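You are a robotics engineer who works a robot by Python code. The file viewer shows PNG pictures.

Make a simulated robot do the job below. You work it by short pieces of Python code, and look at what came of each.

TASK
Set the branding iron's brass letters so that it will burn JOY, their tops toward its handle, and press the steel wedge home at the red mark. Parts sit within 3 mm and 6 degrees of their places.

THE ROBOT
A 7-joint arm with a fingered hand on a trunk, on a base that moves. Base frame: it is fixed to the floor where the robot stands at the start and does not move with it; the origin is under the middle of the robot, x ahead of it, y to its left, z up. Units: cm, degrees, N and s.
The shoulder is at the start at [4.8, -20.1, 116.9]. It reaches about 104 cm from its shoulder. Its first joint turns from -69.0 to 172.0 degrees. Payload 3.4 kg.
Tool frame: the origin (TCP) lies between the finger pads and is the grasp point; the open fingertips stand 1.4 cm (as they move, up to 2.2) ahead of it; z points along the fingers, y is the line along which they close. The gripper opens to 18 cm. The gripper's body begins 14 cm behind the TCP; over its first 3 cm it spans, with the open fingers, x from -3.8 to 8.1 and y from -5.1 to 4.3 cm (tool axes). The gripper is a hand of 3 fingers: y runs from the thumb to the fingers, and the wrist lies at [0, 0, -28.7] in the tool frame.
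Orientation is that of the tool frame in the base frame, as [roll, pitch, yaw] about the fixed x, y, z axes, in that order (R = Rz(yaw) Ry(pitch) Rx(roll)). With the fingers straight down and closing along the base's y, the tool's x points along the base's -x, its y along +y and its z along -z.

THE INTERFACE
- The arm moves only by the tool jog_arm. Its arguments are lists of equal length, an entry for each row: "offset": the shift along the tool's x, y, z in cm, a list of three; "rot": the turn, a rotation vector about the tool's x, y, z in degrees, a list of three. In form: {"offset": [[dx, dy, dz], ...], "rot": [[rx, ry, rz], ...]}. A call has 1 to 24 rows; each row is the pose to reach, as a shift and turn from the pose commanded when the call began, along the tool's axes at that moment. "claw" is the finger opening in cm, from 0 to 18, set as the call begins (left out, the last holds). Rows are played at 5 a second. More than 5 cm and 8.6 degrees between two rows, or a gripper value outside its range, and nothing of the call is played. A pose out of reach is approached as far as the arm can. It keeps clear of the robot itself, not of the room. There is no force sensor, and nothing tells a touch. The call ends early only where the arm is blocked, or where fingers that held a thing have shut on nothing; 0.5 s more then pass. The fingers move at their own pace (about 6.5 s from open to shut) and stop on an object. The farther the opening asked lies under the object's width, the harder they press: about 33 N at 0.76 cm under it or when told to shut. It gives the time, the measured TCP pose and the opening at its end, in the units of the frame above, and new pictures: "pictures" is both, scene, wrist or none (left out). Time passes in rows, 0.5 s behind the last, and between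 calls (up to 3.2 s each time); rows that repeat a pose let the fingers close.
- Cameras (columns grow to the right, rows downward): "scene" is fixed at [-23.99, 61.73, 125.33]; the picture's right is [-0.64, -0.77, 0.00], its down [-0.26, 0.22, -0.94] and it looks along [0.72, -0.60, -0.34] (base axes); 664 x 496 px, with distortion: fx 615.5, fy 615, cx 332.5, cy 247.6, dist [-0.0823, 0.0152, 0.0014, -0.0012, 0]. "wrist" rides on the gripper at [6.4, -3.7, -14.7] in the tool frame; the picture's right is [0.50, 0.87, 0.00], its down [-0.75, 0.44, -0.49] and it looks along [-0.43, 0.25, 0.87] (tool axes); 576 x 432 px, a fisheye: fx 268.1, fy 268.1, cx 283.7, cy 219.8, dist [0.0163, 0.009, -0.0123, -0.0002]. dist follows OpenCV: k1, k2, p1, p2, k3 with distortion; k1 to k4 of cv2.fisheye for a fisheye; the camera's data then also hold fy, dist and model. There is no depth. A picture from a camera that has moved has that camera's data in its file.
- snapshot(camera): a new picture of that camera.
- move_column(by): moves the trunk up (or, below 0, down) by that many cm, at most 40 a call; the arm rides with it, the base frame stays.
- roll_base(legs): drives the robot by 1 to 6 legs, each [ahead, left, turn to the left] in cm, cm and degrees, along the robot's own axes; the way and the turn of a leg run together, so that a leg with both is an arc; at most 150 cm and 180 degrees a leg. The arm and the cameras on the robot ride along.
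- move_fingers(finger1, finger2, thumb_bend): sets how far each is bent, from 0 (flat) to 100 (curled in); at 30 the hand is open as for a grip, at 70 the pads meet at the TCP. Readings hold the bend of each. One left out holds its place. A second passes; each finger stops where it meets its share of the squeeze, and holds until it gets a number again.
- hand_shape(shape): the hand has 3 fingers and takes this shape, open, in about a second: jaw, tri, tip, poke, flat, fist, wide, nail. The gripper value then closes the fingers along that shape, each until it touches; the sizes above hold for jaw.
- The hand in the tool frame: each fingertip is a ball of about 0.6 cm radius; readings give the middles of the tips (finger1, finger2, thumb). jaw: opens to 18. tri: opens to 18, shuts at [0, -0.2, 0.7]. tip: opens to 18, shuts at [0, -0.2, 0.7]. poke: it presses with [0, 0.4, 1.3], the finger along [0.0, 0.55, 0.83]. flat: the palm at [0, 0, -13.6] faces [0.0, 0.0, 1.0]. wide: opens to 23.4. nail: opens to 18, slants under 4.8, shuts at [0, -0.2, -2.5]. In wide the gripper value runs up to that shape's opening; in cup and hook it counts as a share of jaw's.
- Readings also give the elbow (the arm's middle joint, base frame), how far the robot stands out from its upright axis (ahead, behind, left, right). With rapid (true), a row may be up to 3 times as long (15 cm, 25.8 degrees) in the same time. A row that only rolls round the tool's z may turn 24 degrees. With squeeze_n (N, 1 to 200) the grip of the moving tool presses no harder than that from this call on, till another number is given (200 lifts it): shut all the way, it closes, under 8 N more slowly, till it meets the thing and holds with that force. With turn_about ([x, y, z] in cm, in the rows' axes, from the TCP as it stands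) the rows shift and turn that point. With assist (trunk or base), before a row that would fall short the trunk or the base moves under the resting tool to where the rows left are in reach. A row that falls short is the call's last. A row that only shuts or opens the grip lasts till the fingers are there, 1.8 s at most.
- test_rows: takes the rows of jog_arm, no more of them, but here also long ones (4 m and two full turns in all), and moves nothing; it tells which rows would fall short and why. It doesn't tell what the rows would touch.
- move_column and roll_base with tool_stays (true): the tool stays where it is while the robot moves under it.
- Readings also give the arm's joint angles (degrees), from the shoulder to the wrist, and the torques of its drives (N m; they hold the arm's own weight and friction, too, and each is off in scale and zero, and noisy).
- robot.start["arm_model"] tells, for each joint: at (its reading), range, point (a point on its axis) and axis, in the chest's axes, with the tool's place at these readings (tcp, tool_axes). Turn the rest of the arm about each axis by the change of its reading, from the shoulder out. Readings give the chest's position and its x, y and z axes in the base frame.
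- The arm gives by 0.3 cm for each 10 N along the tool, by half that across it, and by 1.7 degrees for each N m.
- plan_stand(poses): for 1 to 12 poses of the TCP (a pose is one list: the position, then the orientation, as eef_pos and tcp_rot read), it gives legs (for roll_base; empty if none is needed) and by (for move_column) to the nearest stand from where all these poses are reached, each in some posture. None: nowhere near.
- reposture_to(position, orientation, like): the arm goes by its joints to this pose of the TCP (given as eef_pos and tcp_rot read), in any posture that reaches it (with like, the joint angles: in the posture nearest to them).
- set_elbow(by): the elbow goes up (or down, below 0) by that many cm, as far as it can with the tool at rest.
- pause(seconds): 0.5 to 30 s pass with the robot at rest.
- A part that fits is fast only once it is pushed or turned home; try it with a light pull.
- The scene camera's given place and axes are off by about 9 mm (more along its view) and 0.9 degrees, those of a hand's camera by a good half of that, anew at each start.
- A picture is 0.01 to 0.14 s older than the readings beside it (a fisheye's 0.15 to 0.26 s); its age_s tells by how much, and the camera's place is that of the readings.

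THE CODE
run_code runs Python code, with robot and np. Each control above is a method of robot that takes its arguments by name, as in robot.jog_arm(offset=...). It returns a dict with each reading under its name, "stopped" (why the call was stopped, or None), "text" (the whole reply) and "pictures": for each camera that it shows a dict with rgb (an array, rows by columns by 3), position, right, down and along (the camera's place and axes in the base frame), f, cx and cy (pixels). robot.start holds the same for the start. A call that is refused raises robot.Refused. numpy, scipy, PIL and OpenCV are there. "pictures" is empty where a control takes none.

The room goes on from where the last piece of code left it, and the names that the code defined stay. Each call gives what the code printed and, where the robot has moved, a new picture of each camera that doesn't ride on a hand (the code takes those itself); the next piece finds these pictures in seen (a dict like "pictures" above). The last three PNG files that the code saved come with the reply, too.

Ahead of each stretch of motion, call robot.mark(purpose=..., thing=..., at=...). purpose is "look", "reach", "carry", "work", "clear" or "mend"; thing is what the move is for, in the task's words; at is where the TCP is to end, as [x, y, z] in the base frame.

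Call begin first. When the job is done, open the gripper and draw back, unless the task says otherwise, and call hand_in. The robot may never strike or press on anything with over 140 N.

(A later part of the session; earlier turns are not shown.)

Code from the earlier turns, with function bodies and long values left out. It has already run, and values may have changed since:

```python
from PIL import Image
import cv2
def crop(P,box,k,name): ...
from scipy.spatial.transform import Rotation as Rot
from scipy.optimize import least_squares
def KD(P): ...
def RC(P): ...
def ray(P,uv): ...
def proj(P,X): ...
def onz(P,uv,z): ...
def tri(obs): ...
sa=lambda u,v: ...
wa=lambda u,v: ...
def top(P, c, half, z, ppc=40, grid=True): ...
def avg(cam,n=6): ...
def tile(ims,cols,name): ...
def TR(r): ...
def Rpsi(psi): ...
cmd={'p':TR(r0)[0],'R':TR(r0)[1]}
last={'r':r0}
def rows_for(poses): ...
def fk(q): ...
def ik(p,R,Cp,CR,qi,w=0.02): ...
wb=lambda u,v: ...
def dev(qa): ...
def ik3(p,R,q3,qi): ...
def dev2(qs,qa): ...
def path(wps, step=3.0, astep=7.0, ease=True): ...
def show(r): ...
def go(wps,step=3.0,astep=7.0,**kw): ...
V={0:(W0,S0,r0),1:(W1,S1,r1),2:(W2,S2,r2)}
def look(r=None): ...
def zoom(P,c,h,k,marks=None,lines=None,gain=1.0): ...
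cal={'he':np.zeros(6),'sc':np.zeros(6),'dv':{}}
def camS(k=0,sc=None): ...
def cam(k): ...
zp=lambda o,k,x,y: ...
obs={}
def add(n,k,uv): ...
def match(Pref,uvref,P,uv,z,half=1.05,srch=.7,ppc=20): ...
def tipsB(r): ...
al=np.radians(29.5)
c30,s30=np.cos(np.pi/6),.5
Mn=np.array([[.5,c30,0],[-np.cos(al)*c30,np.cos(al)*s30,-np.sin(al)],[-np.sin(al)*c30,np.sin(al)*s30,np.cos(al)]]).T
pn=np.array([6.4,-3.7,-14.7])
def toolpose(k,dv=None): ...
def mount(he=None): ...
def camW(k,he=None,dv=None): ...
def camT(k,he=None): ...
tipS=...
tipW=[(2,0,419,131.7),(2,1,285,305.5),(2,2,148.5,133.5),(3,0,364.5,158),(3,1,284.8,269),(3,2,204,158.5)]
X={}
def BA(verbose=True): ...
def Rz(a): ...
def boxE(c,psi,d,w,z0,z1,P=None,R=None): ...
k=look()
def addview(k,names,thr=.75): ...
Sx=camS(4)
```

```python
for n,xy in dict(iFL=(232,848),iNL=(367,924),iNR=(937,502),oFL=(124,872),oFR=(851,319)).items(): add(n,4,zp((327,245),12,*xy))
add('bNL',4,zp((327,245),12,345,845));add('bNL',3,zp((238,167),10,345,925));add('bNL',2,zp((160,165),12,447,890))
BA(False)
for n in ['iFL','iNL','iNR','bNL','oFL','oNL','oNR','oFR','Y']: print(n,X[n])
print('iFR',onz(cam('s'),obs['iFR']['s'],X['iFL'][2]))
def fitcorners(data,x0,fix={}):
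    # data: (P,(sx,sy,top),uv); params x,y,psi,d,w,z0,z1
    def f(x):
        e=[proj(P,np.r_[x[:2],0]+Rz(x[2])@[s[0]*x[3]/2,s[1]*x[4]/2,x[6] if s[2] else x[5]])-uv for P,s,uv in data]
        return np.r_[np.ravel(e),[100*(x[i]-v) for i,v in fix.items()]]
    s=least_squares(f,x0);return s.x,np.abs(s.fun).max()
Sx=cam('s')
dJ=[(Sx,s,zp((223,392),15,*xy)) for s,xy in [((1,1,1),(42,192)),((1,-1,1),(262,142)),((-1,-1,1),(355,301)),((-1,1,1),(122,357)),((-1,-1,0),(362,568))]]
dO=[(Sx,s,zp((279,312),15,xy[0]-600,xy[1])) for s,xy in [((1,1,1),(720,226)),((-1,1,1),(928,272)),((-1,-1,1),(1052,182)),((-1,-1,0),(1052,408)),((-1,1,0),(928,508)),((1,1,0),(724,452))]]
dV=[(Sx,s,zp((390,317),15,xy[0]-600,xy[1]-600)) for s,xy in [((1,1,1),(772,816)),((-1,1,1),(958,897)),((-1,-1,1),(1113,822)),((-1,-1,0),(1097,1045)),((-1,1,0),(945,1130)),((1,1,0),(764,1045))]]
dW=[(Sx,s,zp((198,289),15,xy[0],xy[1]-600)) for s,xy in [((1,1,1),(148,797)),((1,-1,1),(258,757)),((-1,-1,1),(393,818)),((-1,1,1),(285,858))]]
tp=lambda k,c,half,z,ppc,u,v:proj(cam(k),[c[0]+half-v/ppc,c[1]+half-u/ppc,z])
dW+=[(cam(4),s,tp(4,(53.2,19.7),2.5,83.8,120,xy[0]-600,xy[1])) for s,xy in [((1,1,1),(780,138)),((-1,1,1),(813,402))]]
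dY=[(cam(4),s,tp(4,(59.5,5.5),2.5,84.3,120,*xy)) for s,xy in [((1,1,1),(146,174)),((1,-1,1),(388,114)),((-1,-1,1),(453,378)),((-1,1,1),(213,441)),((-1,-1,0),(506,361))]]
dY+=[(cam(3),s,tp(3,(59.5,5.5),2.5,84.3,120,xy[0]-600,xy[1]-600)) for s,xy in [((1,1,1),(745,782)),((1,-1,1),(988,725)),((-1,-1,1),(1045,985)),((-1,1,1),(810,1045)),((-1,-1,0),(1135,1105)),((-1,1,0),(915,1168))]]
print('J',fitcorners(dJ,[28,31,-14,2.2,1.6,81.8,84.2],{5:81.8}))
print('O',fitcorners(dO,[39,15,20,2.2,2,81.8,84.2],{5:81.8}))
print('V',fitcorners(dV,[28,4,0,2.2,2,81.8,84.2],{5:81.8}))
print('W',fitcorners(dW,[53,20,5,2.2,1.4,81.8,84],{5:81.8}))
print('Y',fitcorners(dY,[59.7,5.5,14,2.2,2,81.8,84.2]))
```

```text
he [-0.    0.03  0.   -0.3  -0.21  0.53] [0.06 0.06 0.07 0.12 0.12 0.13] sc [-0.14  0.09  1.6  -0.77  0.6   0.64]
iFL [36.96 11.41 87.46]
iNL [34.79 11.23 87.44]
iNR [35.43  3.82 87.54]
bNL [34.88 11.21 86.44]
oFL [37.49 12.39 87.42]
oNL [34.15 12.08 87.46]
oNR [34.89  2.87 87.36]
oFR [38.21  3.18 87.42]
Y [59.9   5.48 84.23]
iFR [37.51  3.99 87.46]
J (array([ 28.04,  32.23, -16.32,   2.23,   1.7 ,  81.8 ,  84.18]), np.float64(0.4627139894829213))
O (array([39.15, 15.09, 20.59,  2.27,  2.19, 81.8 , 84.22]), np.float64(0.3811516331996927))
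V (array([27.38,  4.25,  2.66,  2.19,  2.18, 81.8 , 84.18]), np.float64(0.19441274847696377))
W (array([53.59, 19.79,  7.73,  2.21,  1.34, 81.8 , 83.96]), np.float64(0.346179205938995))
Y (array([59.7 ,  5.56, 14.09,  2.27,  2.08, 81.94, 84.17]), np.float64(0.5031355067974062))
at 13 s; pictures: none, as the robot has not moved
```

```python
def dirv(psi): return np.array([np.cos(np.radians(psi)),np.sin(np.radians(psi)),0])
def latv(psi): return dirv(psi+90)
OFF=1.27
gY=np.array([59.7,5.56,84.35])-OFF*dirv(14)
robot.mark(purpose='reach',thing='brass letter Y',at=gY.tolist())
r=robot.move_fingers(finger1=66.5,finger2=66.5,thumb_bend=56.5);show(r)
r=go([(gY+[0,0,4.5],Rpsi(14),1.2),(gY+[0,0,2.5],Rpsi(14),.7)],squeeze_n=10)
k=look()
zoom(cam(k),(284,215),(70,60),8,lines=boxE((59.7,5.56),14,2.2,2.0,81.8,84.2,cam(k)),marks=proj(camT(k),r['fingertips'])).save('a.png');zoom(camS(k),(280,245),(45,45),10,marks=proj(camS(k),tipsB(r))).save('b.png')
```

```text
t 13.9 pos [54.55, 4.03, 93.15] rot [179.9, -0.2, -75.2] w 3.2 bend [66.0, 66.0, 56.0] 
 tips [[1.29, 0.72, 0.7], [-1.33, 0.79, 0.73], [0.01, -3.79, 0.81]] 
 q [115.3, 27.3, -113.0, 83.4, -71.0, 79.4, 35.8] tau [24.85, 0.69, 8.75, -3.19, 0.6, -0.24, 0.04] stopped None
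t 16.0 pos [58.53, 5.35, 86.86] rot [-179.9, 0.2, -75.6] w 3.2 bend [66.0, 66.0, 56.0] 
 tips [[1.29, 0.72, 0.7], [-1.33, 0.79, 0.73], [0.01, -3.79, 0.81]] 
 q [108.4, 22.8, -113.9, 73.9, -73.0, 75.6, 32.1] tau [25.91, 0.45, 8.43, -2.7, 0.51, -0.34, 0.09] stopped None
 cmd [58.47  5.25 86.85]
view 5
origin 214 155 k 8
origin 235 200 k 10
at 16 s; pictures: scene, a.png, b.png
```

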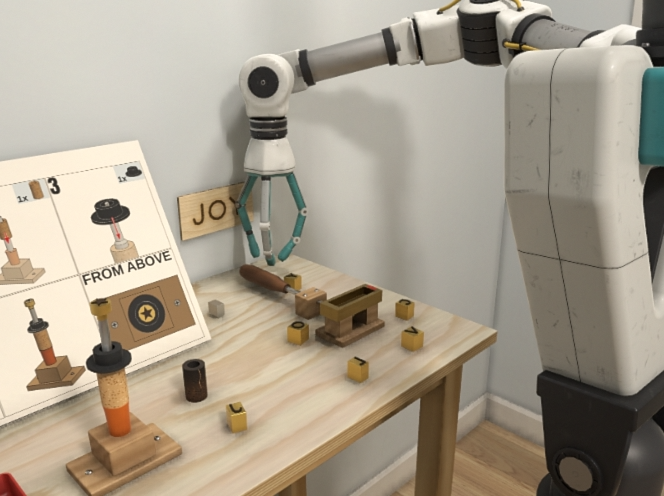

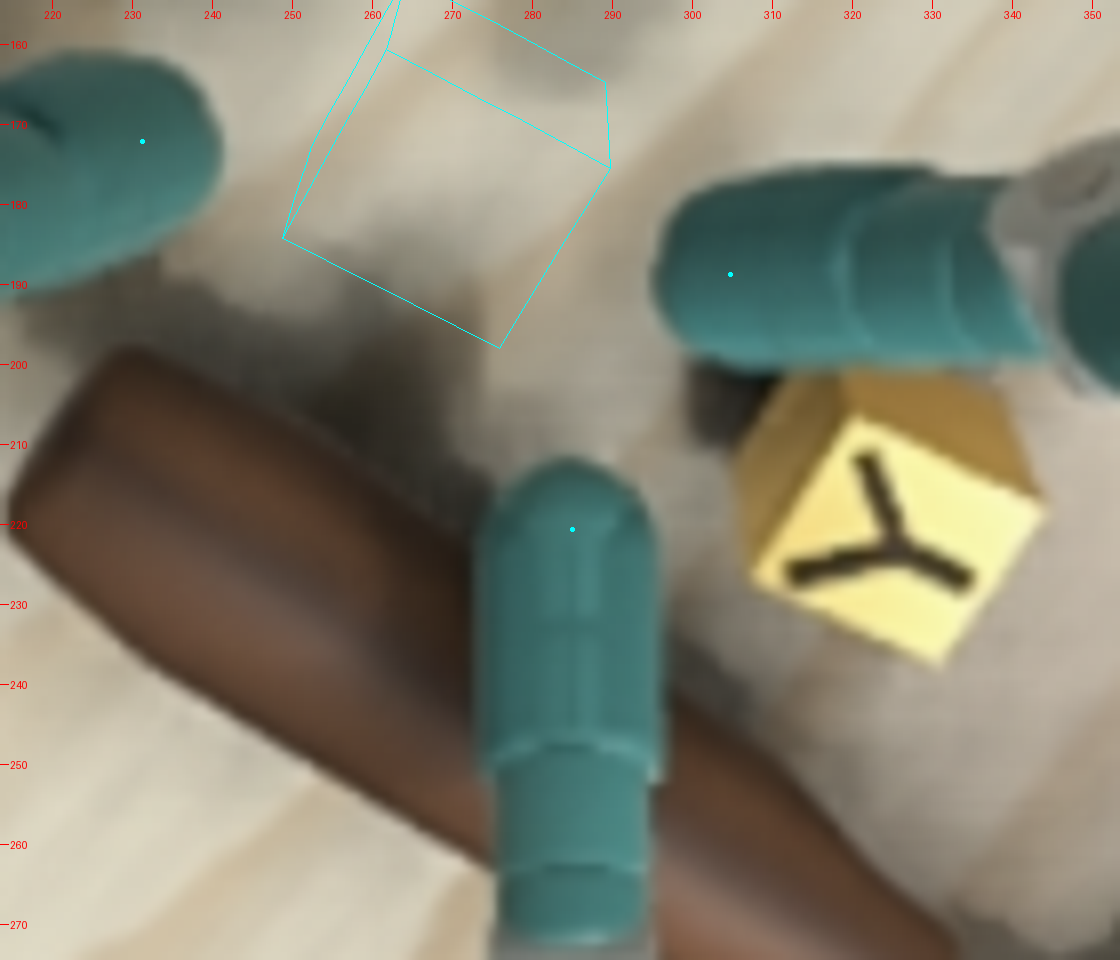

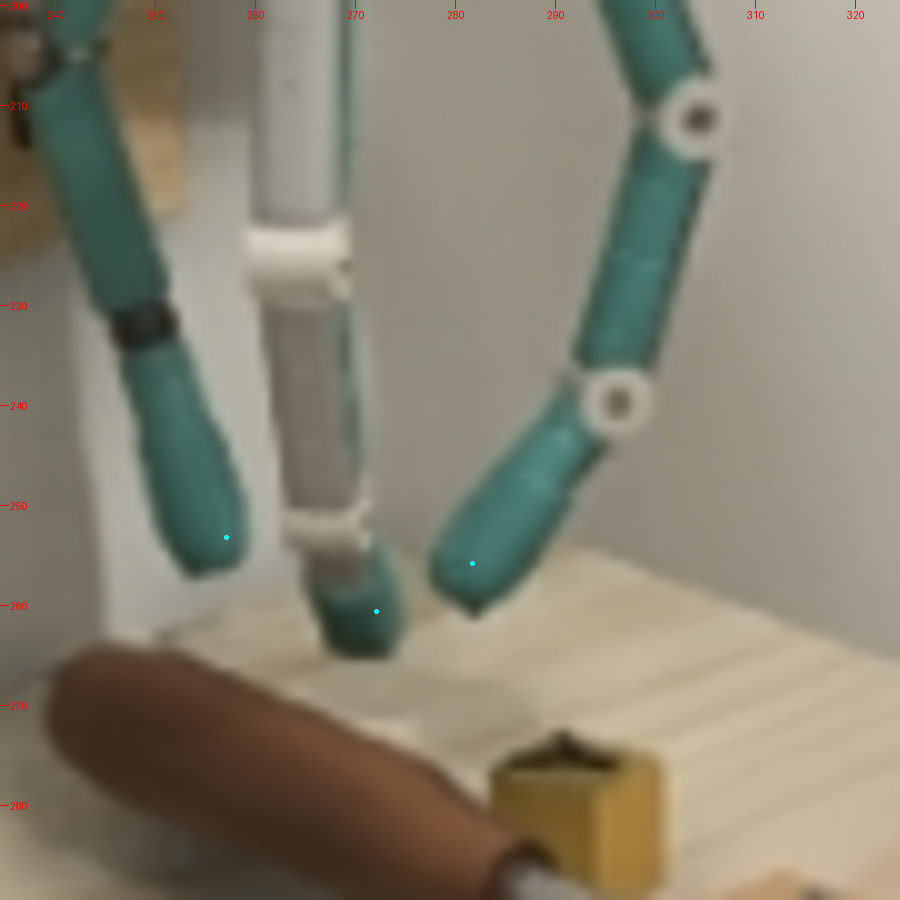

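```python
Wn=avg('wrist');print('still',np.abs(Wn['rgb'].astype(float)-V[5][0]['rgb'])[190:245,300:350].mean())
crop(V[5][0],(0,0,576,432),2,'a.png')
d=np.abs(V[5][1]['rgb'].astype(float)-V[2][1]['rgb']).clip(0,85)*3
Image.fromarray(d.astype(np.uint8)).save('b.png')
dY=[(cam(5),s,zp((214,155),8,*xy)) for s,xy in [((1,1,1),(749,577)),((1,-1,1),(857,412)),((-1,-1,1),(1051,510)),((-1,1,1),(942,669)),((1,1,0),(728,462))]]
print(fitcorners(dY,[55,5.5,14,2.2,2,81.8,84.2],{6:84.18}))
Sx=cam('s');dY2=dY+[(Sx,s,zp((235,200),10,*xy)) for s,xy in [((1,1,1),(490,768)),((-1,1,1),(597,785)),((-1,-1,1),(665,757)),((-1,-1,0),(665,882))]]
print(fitcorners(dY2,[55,5.5,14,2.2,2,81.8,84.2]))
top(cam(5),(55,6),4,84.2,100).save('c.png')
```

```text
still 4.755393939393939
(array([54.21,  5.13, 16.04,  2.24,  2.02, 81.81, 84.18]), np.float64(0.33897533766628385))
(array([54.14,  5.11, 16.56,  2.3 ,  2.02, 81.74, 84.1 ]), np.float64(2.0564035492038784))
at 16 s; pictures: a.png, b.png, c.png
```

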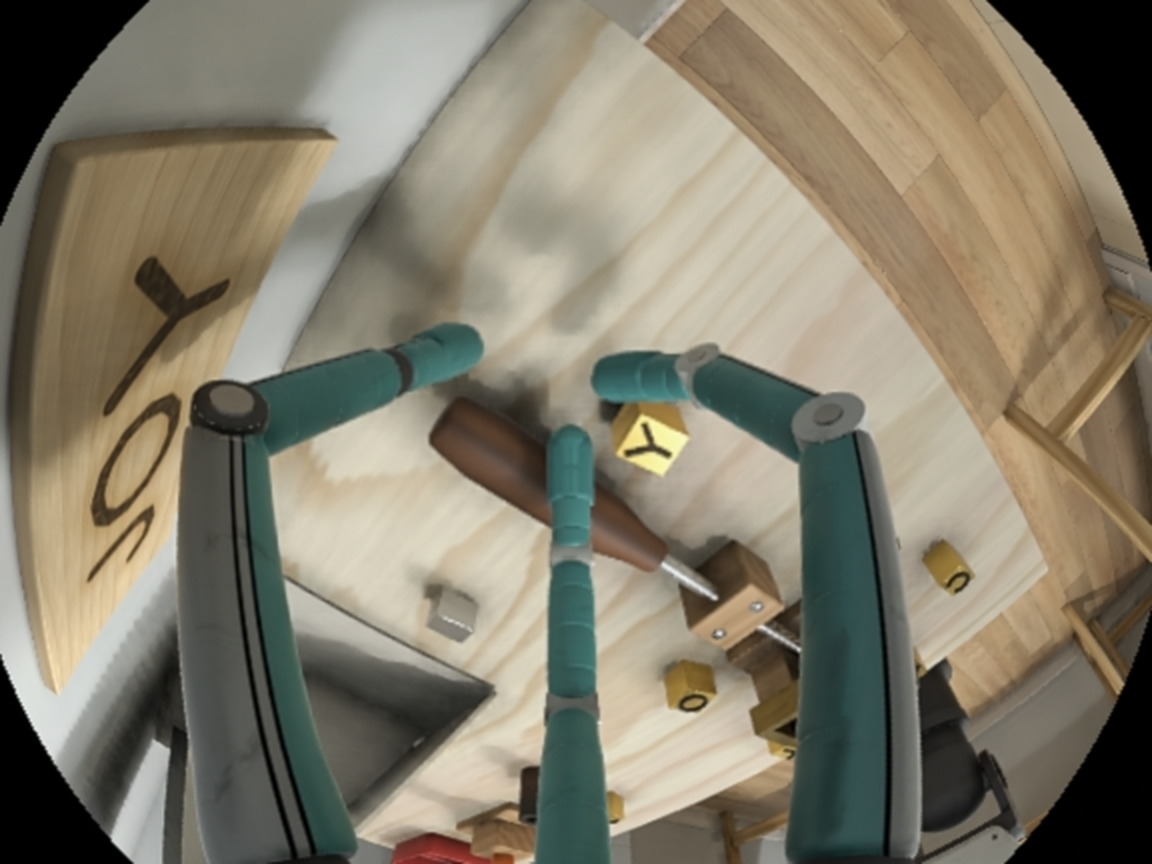

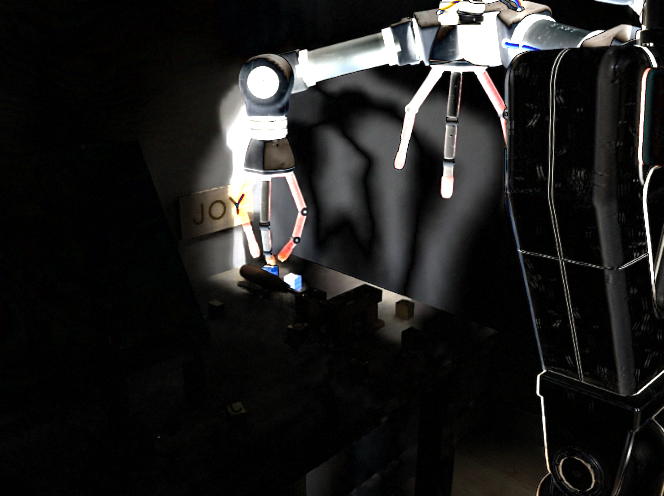

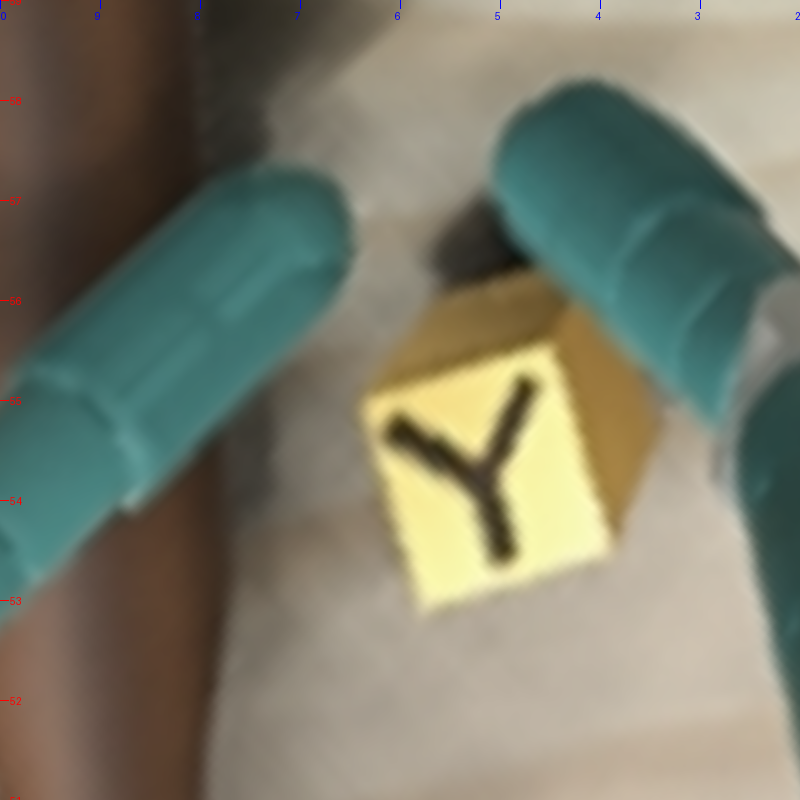

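```python
def tocmd(k,p): return cmd['p']+np.array(p)-toolpose(k)[0]
print(toolpose(5)[0],Rot.from_matrix(toolpose(5)[1]).as_euler('xyz',degrees=True))
gY=tocmd(5,np.array([54.21,5.13,84.35])-OFF*dirv(16));gY[2]=84.33
robot.mark(purpose='reach',thing='brass letter Y',at=gY.tolist())
r=go([(gY+[0.5,0,2.3],Rpsi(16),1.3),(gY+[0,0,1.9],Rpsi(16),.7)])
k=look()
def check(k,boxes,sc=True):
    r=V[k][2];print('tool',toolpose(k)[0],Rot.from_matrix(toolpose(k)[1]).as_euler('xyz',degrees=True))
    zoom(cam(k),(280,200),(70,60),8,lines=sum([boxE(*b,cam(k)) for b in boxes],[]),marks=proj(camT(k),r['fingertips']),gain=1.2).save('a.png')
    if sc: zoom(camS(k),proj(camS(k),tipsB(r).mean(0))+[0,5],(45,35),11,marks=proj(camS(k),tipsB(r)),gain=1.3).save('b.png')
check(k,[((54.21,5.13),16,2.2,2.0,81.8,84.2)])
```

```text
[58.55  5.19 87.06] [-179.85    0.18  -75.76]
t 17.4 pos [52.92, 4.89, 86.23] rot [-179.9, 0.2, -74.3] w 3.2 bend [66.0, 66.0, 56.0] 
 tips [[1.29, 0.72, 0.7], [-1.33, 0.79, 0.73], [0.01, -3.79, 0.81]] 
 q [110.8, 27.0, -115.6, 86.9, -74.9, 72.6, 38.8] tau [24.12, 0.89, 8.75, -2.56, 0.6, -0.25, 0.07] stopped None
 cmd [52.91  4.85 86.23]
view 6
tool [52.89  5.05 86.25] [-179.84    0.2   -74.32]
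origin 210 140 k 8
origin 247 239 k 11
at 17 s; pictures: scene, a.png, b.png
```

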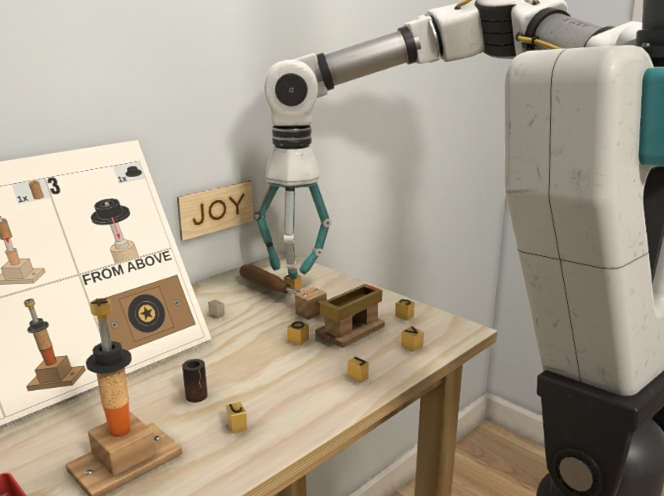

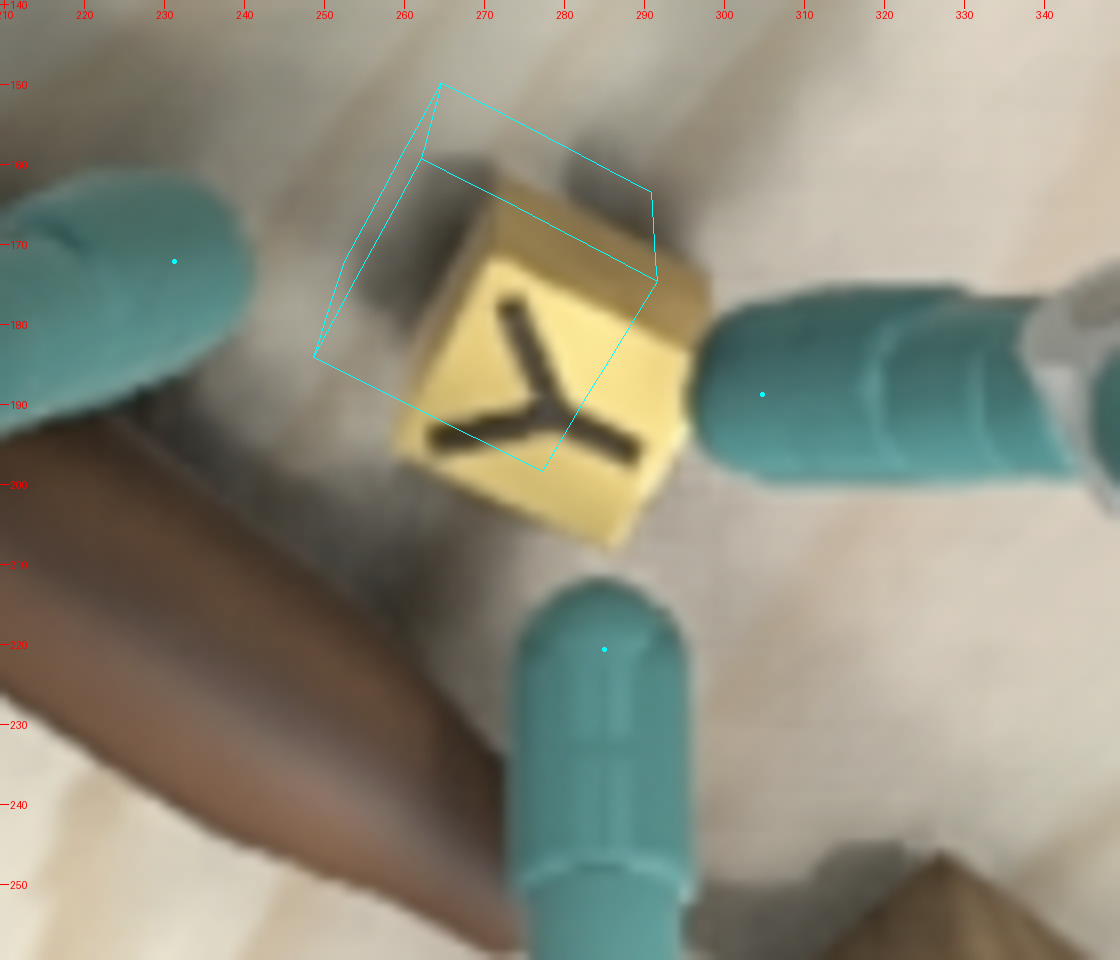

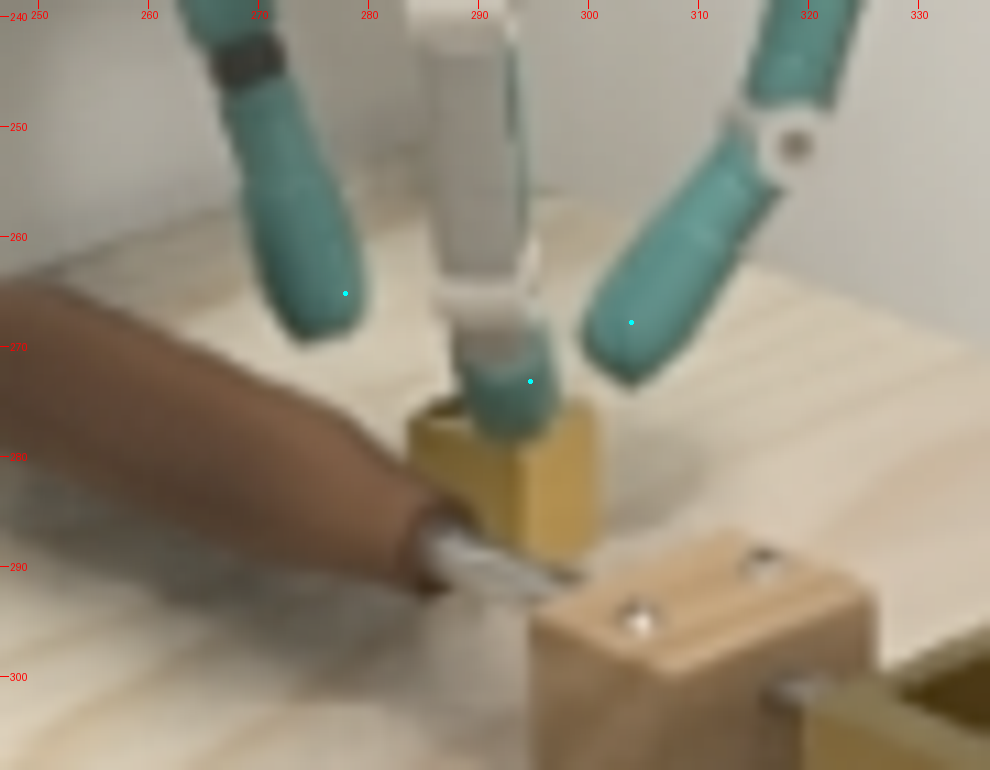

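```python
old=V[6];V[6]=(avg('wrist'),avg('scene'),old[2]);V[5]=(Wn,V[5][1],V[5][2])
print(old[0]['position'],V[6][0]['position'],old[0]['age_s'],V[6][0]['age_s'],robot.snapshot(camera='wrist')['text'])
check(6,[((54.21,5.13),16,2.2,2.0,81.8,84.2)],False)
zoom(cam(5),(325,215),30,14,lines=boxE((54.21,5.13),16,2.2,2.0,81.8,84.2,cam(5))).save('b.png')
crop(V[6][0],(0,0,576,432),2,'c.png')
```

```text
[ 58.16  -0.17 100.94] [ 58.16  -0.17 100.94] 0.189 0.189 taken
tool [52.89  5.05 86.25] [-179.84    0.2   -74.32]
origin 210 140 k 8
origin 295 185 k 14
at 17 s; pictures: a.png, b.png, c.png
```

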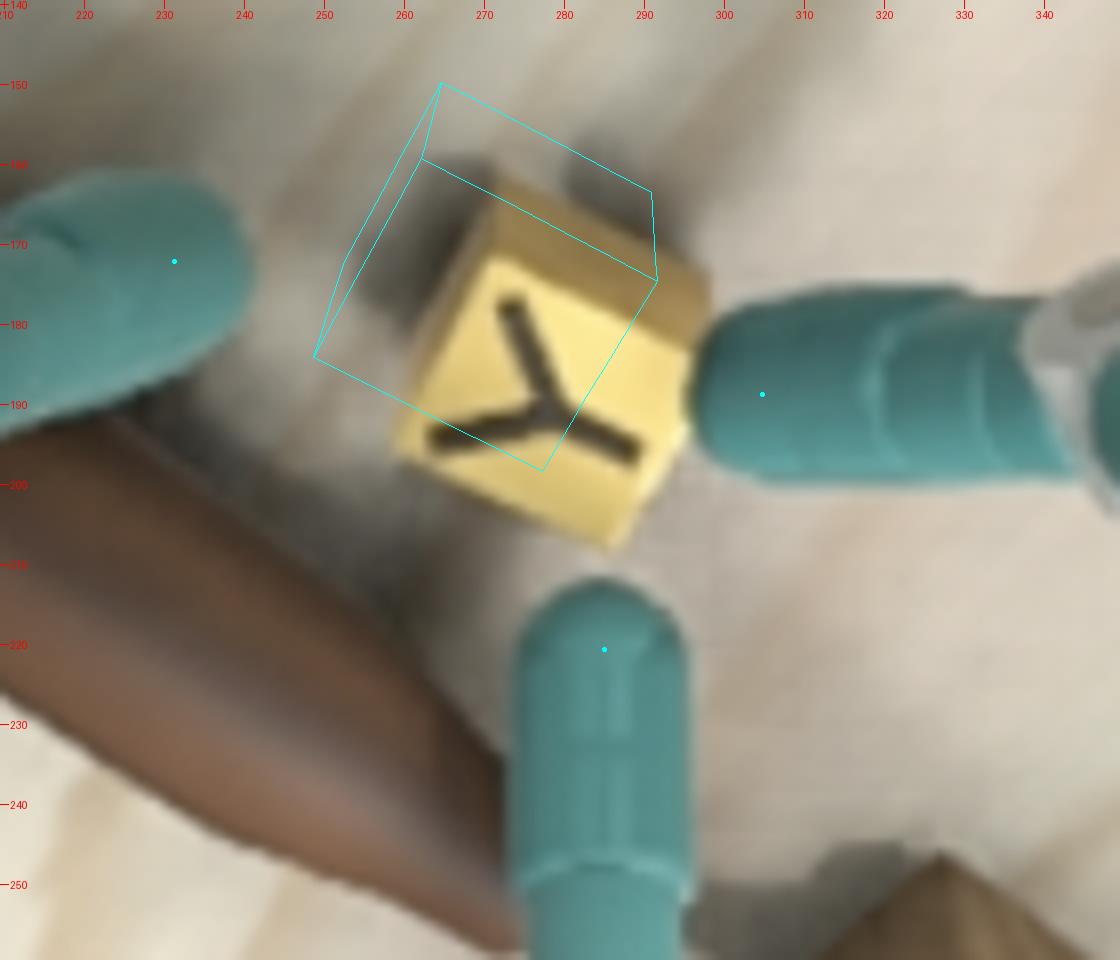

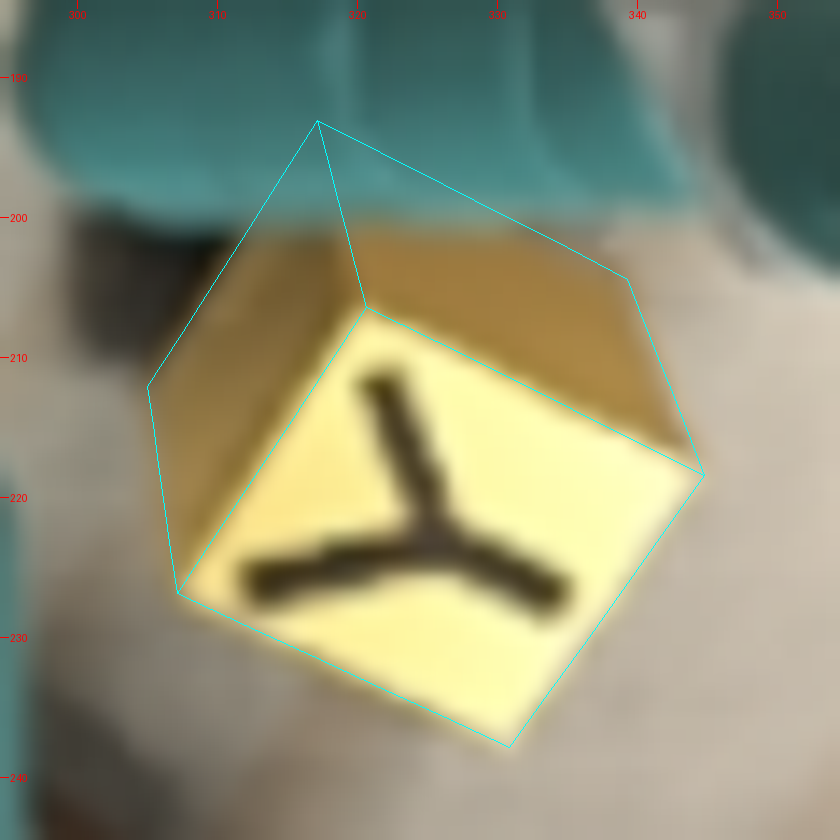

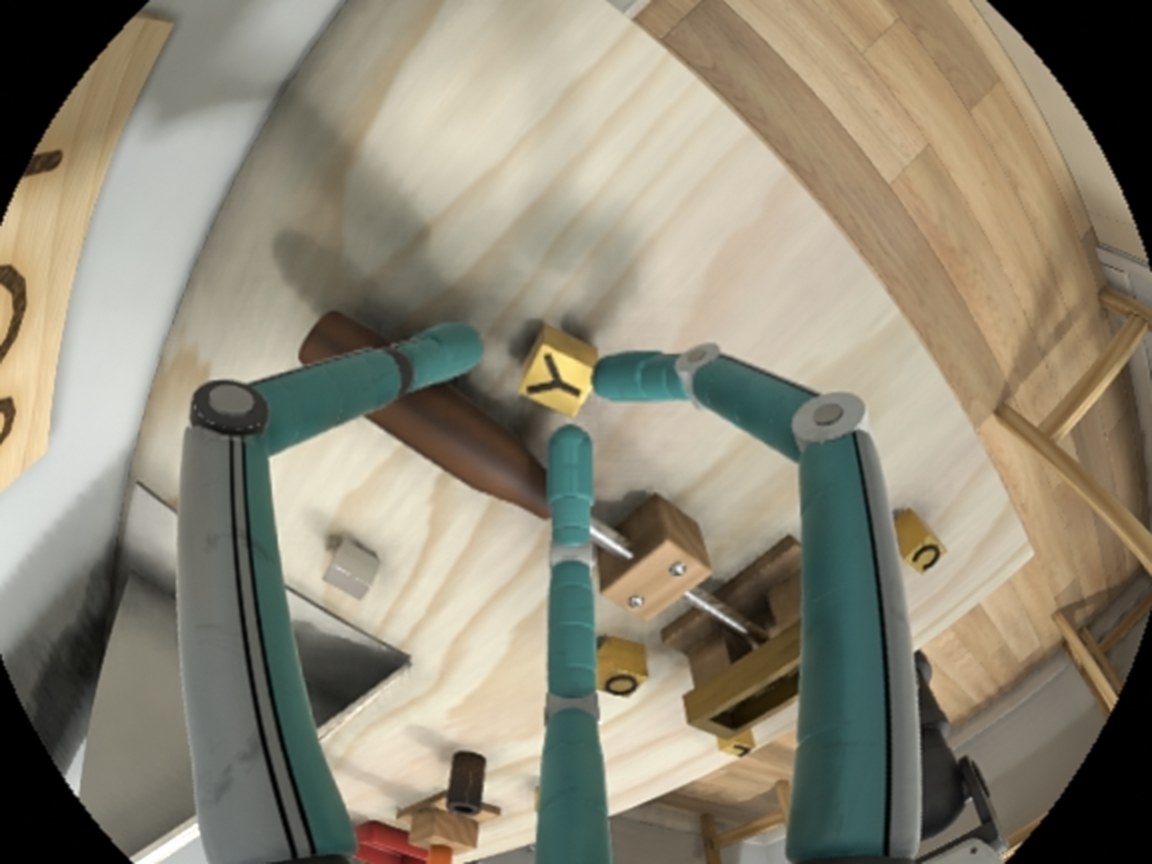

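```python
r=robot.pause(seconds=0.5);last['r']=r;show(r)
k=look();check(k,[((54.21,5.13),16,2.2,2.0,81.8,84.2)])
for kk in (5,6,7): addview(kk,['O','C','clamp'],thr=2)
```

```text
t 17.9 pos [52.92, 4.9, 86.22] rot [-179.9, 0.2, -74.3] w 3.2 bend [66.0, 66.0, 56.0] 
 tips [[1.29, 0.72, 0.7], [-1.33, 0.79, 0.73], [0.01, -3.79, 0.81]] 
 q [110.8, 27.0, -115.6, 86.9, -74.8, 72.6, 38.7] tau [24.4, -0.04, 8.82, -2.84, 0.59, -0.2, 0.03] stopped None
view 7
tool [52.89  5.06 86.25] [-179.9     0.23  -74.33]
origin 210 140 k 8
origin 247 239 k 11
O 5 0.85 [1.36 0.33]; C 5 0.63 [0.91 0.59]; clamp 5 0.59 [1.55 1.22]; 
O 6 0.88 [0.99 1.53]; C 6 0.71 [-0.48  2.69]; clamp 6 0.61 [1.65 3.73]; 
O 7 0.89 [0.32 1.88]; C 7 0.73 [-0.34  2.67]; clamp 7 0.39 [0.55 4.36];
at 18 s; pictures: scene, a.png, b.png
```

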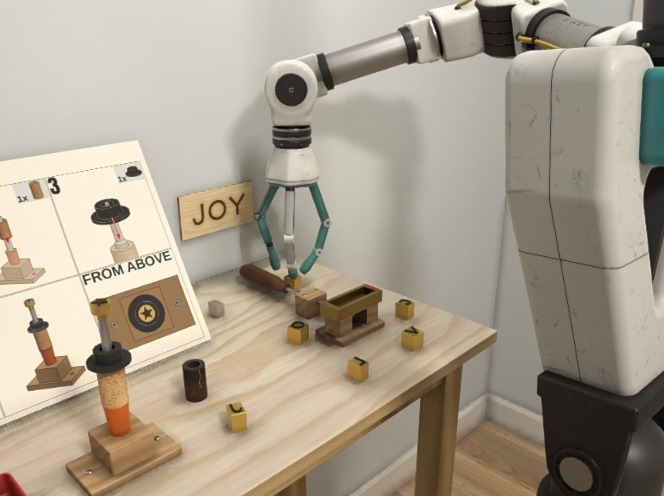

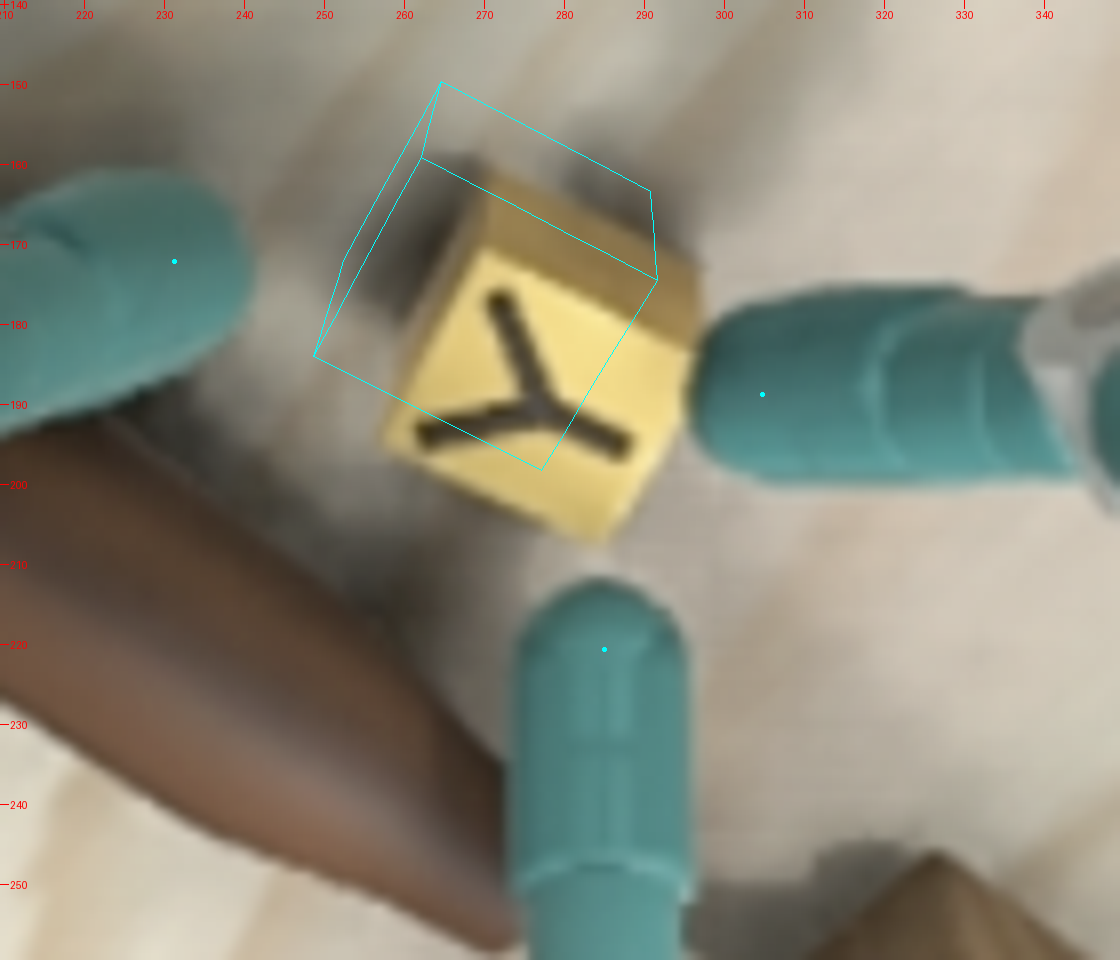

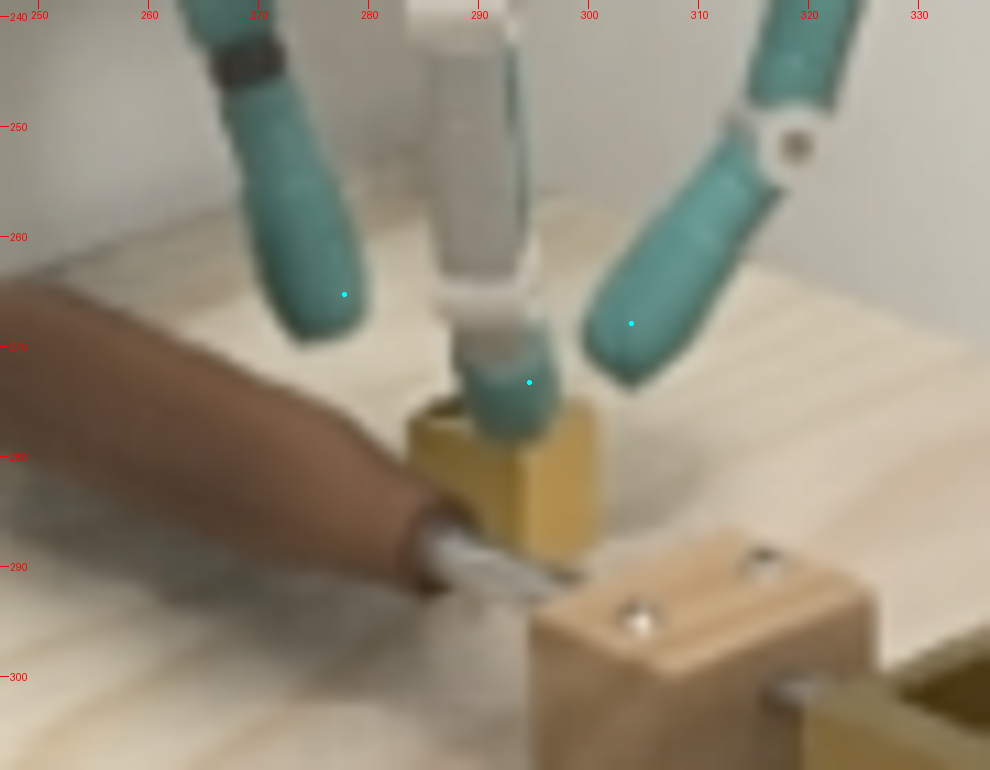

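```python
def toolpose(k,dv=None):
    P=V[k][0];R=Rot.from_matrix(RC(P).T@Mn.T).as_matrix();p=P['position']-R@pn
    p2,R2=TR(V[k][2]);p=.25*p+.75*p2;R=Rot.from_matrix([R,R2]).mean().as_matrix()
    dv=cal['dv'].get(k,np.zeros(6)) if dv is None else dv
    return p+dv[:3],Rot.from_rotvec(dv[3:],degrees=True).as_matrix()@R
addview(5,['O','C'],.6);addview(7,['O','C'],.6)
tipW+=[(7,0,305,188.6),(7,1,284.4,221.3),(7,2,231,172)]
BA()
dY=[(cam(7),s,zp((210,140),8,*xy)) for s,xy in [((1,1,1),(380,443)),((1,-1,1),(485,246)),((-1,1,1),(603,551)),((-1,-1,0),(703,269)),((1,-1,0),(490,166))]]
fy,e=fitcorners(dY,[54,5.5,14,2.2,2,81.8,84.2],{6:84.18});print(fy,e)
check(7,[(fy[:2],fy[2],2.2,2.0,81.8,84.2)],False)
```

```text
O 5 0.84 [ 0.68 -0.21]; C 5 0.62 [-0.29  0.28]; 
O 7 0.89 [1.03 1.16]; C 7 0.73 [0.47 1.67]; 
0 rms 0.14 max 0.27 clamp
1 rms 0.26 max 0.79 oNR
2 rms 0.14 max 0.3 iNL
3 rms 0.14 max 0.35 oFR
4 rms 0.15 max 0.42 red
5 rms 0.13 max 0.16 C
7 rms 0.13 max 0.2 C
s rms 0.3 max 0.82 oNL
tipS 0.9187853218751455
tipW [-0.65 -0.64  1.6  -0.83  1.37  0.01 -0.65  0.14  0.08 -0.62 -0.02  0.61
 -0.33  0.23  0.5  -0.6   0.13  0.06]
iFL [36.86 11.38 87.46] [0.06 0.06 0.09]
iNL [34.7  11.21 87.44] [0.07 0.06 0.09]
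iNR [35.36  3.8  87.55] [0.07 0.05 0.09]
oFL [37.39 12.37 87.41] [0.07 0.06 0.09]
oNL [34.06 12.05 87.46] [0.07 0.07 0.1 ]
oNR [34.81  2.86 87.37] [0.06 0.05 0.09]
oFR [38.13  3.17 87.42] [0.06 0.05 0.08]
C [34.48 -1.43 84.36] [0.06 0.05 0.09]
V [27.65  4.4  84.29] [0.08 0.07 0.14]
O [39.01 15.08 84.36] [0.07 0.06 0.09]
Y [59.79  5.5  84.22] [0.07 0.06 0.13]
red [36.54  3.42 87.56] [0.06 0.05 0.09]
clamp [44.58  8.35 85.22] [0.06 0.06 0.11]
L [26.53 15.14 84.38] [0.11 0.1  0.14]
J [28.1  31.65 84.26] [0.11 0.11 0.13]
bNL [34.79 11.19 86.44] [0.08 0.07 0.11]
he [-0.    0.03  0.01 -0.3  -0.18  0.46] [0.05 0.05 0.07 0.12 0.11 0.12] sc [-0.07  0.11  1.64 -0.77  0.59  0.52]
{0: array([ 0.01,  0.  ,  0.  ,  0.01, -0.04,  0.  ]), 1: array([ 0.01, -0.05,  0.  , -0.09, -0.03,  0.03]), 2: array([ 0.15, -0.02, -0.03, -0.06, -0.17, -0.11]), 3: array([-0.15,  0.  ,  0.04, -0.02,  0.14, -0.03]), 4: array([-0.11,  0.02,  0.06, -0.  ,  0.17,  0.  ]), 5: array([ 0.  ,  0.01,  0.03,  0.01,  0.06, -0.01]), 7: array([ 0.05, -0.01, -0.05, -0.  , -0.08,  0.01])}
[53.39  5.17 17.63  2.18  2.02 81.94 84.18] 0.5659988109406981
tool [52.96  4.93 86.18] [-179.82    0.19  -74.31]
origin 210 140 k 8
at 18 s; pictures: a.png
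```

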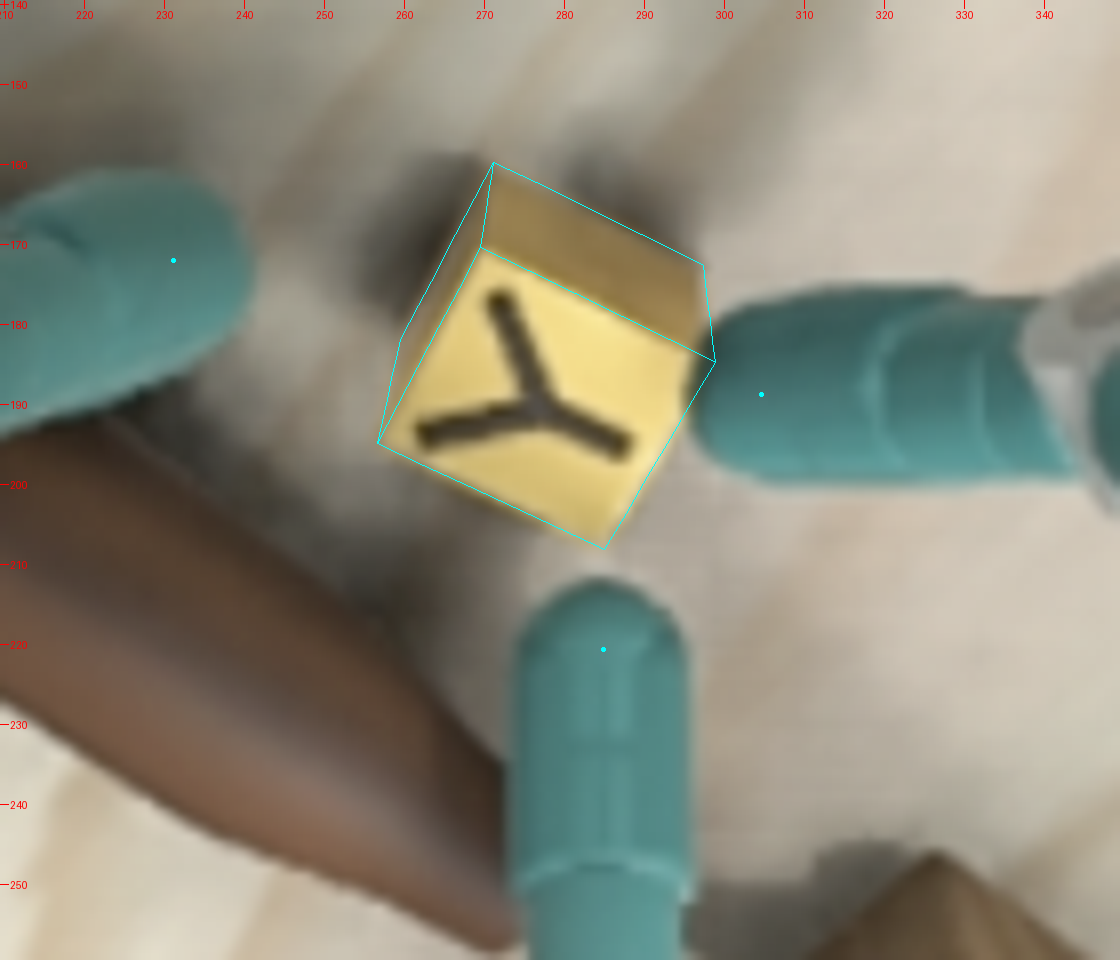

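```python
gY=tocmd(7,np.array([53.39,5.19,84.35])-OFF*dirv(17.4));gY[2]=84.35
robot.mark(purpose='reach',thing='brass letter Y',at=gY.tolist())
r=go([(gY+[0,0,1.7],Rpsi(17.6),.5),(gY,Rpsi(17.6),.45)])
k=look();P=cam(k)
A=np.array(top(cam(7),(53.39,5.17),.8,84.3,20,False)).astype(np.float32);B=np.array(top(P,(53.39,5.17),1.5,84.3,20,False)).astype(np.float32)
m=cv2.matchTemplate(B,A,cv2.TM_CCOEFF_NORMED);ij=np.array(np.unravel_index(m.argmax(),m.shape));sh=(14-ij)/20;print('shift',sh,m.max())
if np.abs(sh).max()<.22 and m.max()>.7:
    r=robot.move_fingers(finger1=69.5,finger2=69.5,thumb_bend=64);last['r']=r;show(r)
    k=look()
check(k,[(fy[:2],fy[2],2.2,2.0,81.8,84.2)])
```

```text
t 19.7 pos [52.28, 4.79, 84.34] rot [180.0, 0.3, -72.6] w 3.2 bend [66.0, 66.0, 56.0] 
 tips [[1.29, 0.72, 0.7], [-1.33, 0.79, 0.73], [0.01, -3.79, 0.81]] 
 q [109.4, 27.4, -116.1, 88.2, -76.4, 71.2, 38.3] tau [24.12, 0.9, 8.72, -2.36, 0.55, -0.28, 0.0] stopped None
 cmd [52.13  4.73 84.35]
view 8
shift [ 0.05 -0.05] 0.9495047
t 21.0 pos [52.31, 4.79, 84.37] rot [180.0, 0.3, -72.6] w 1.65 bend [68.0, 69.0, 63.0] 
 tips [[0.8, 0.58, 0.75], [-0.74, 0.53, 0.8], [0.01, -2.46, 0.79]] 
 q [109.4, 27.4, -116.1, 88.2, -76.4, 71.2, 38.3] tau [23.99, 0.74, 8.39, -2.13, 0.6, -0.1, 0.05] stopped None
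view 9
tool [52.27  4.78 84.39] [-179.99    0.33  -72.63]
origin 210 140 k 8
origin 251 250 k 11
at 21 s; pictures: scene, a.png, b.png
```

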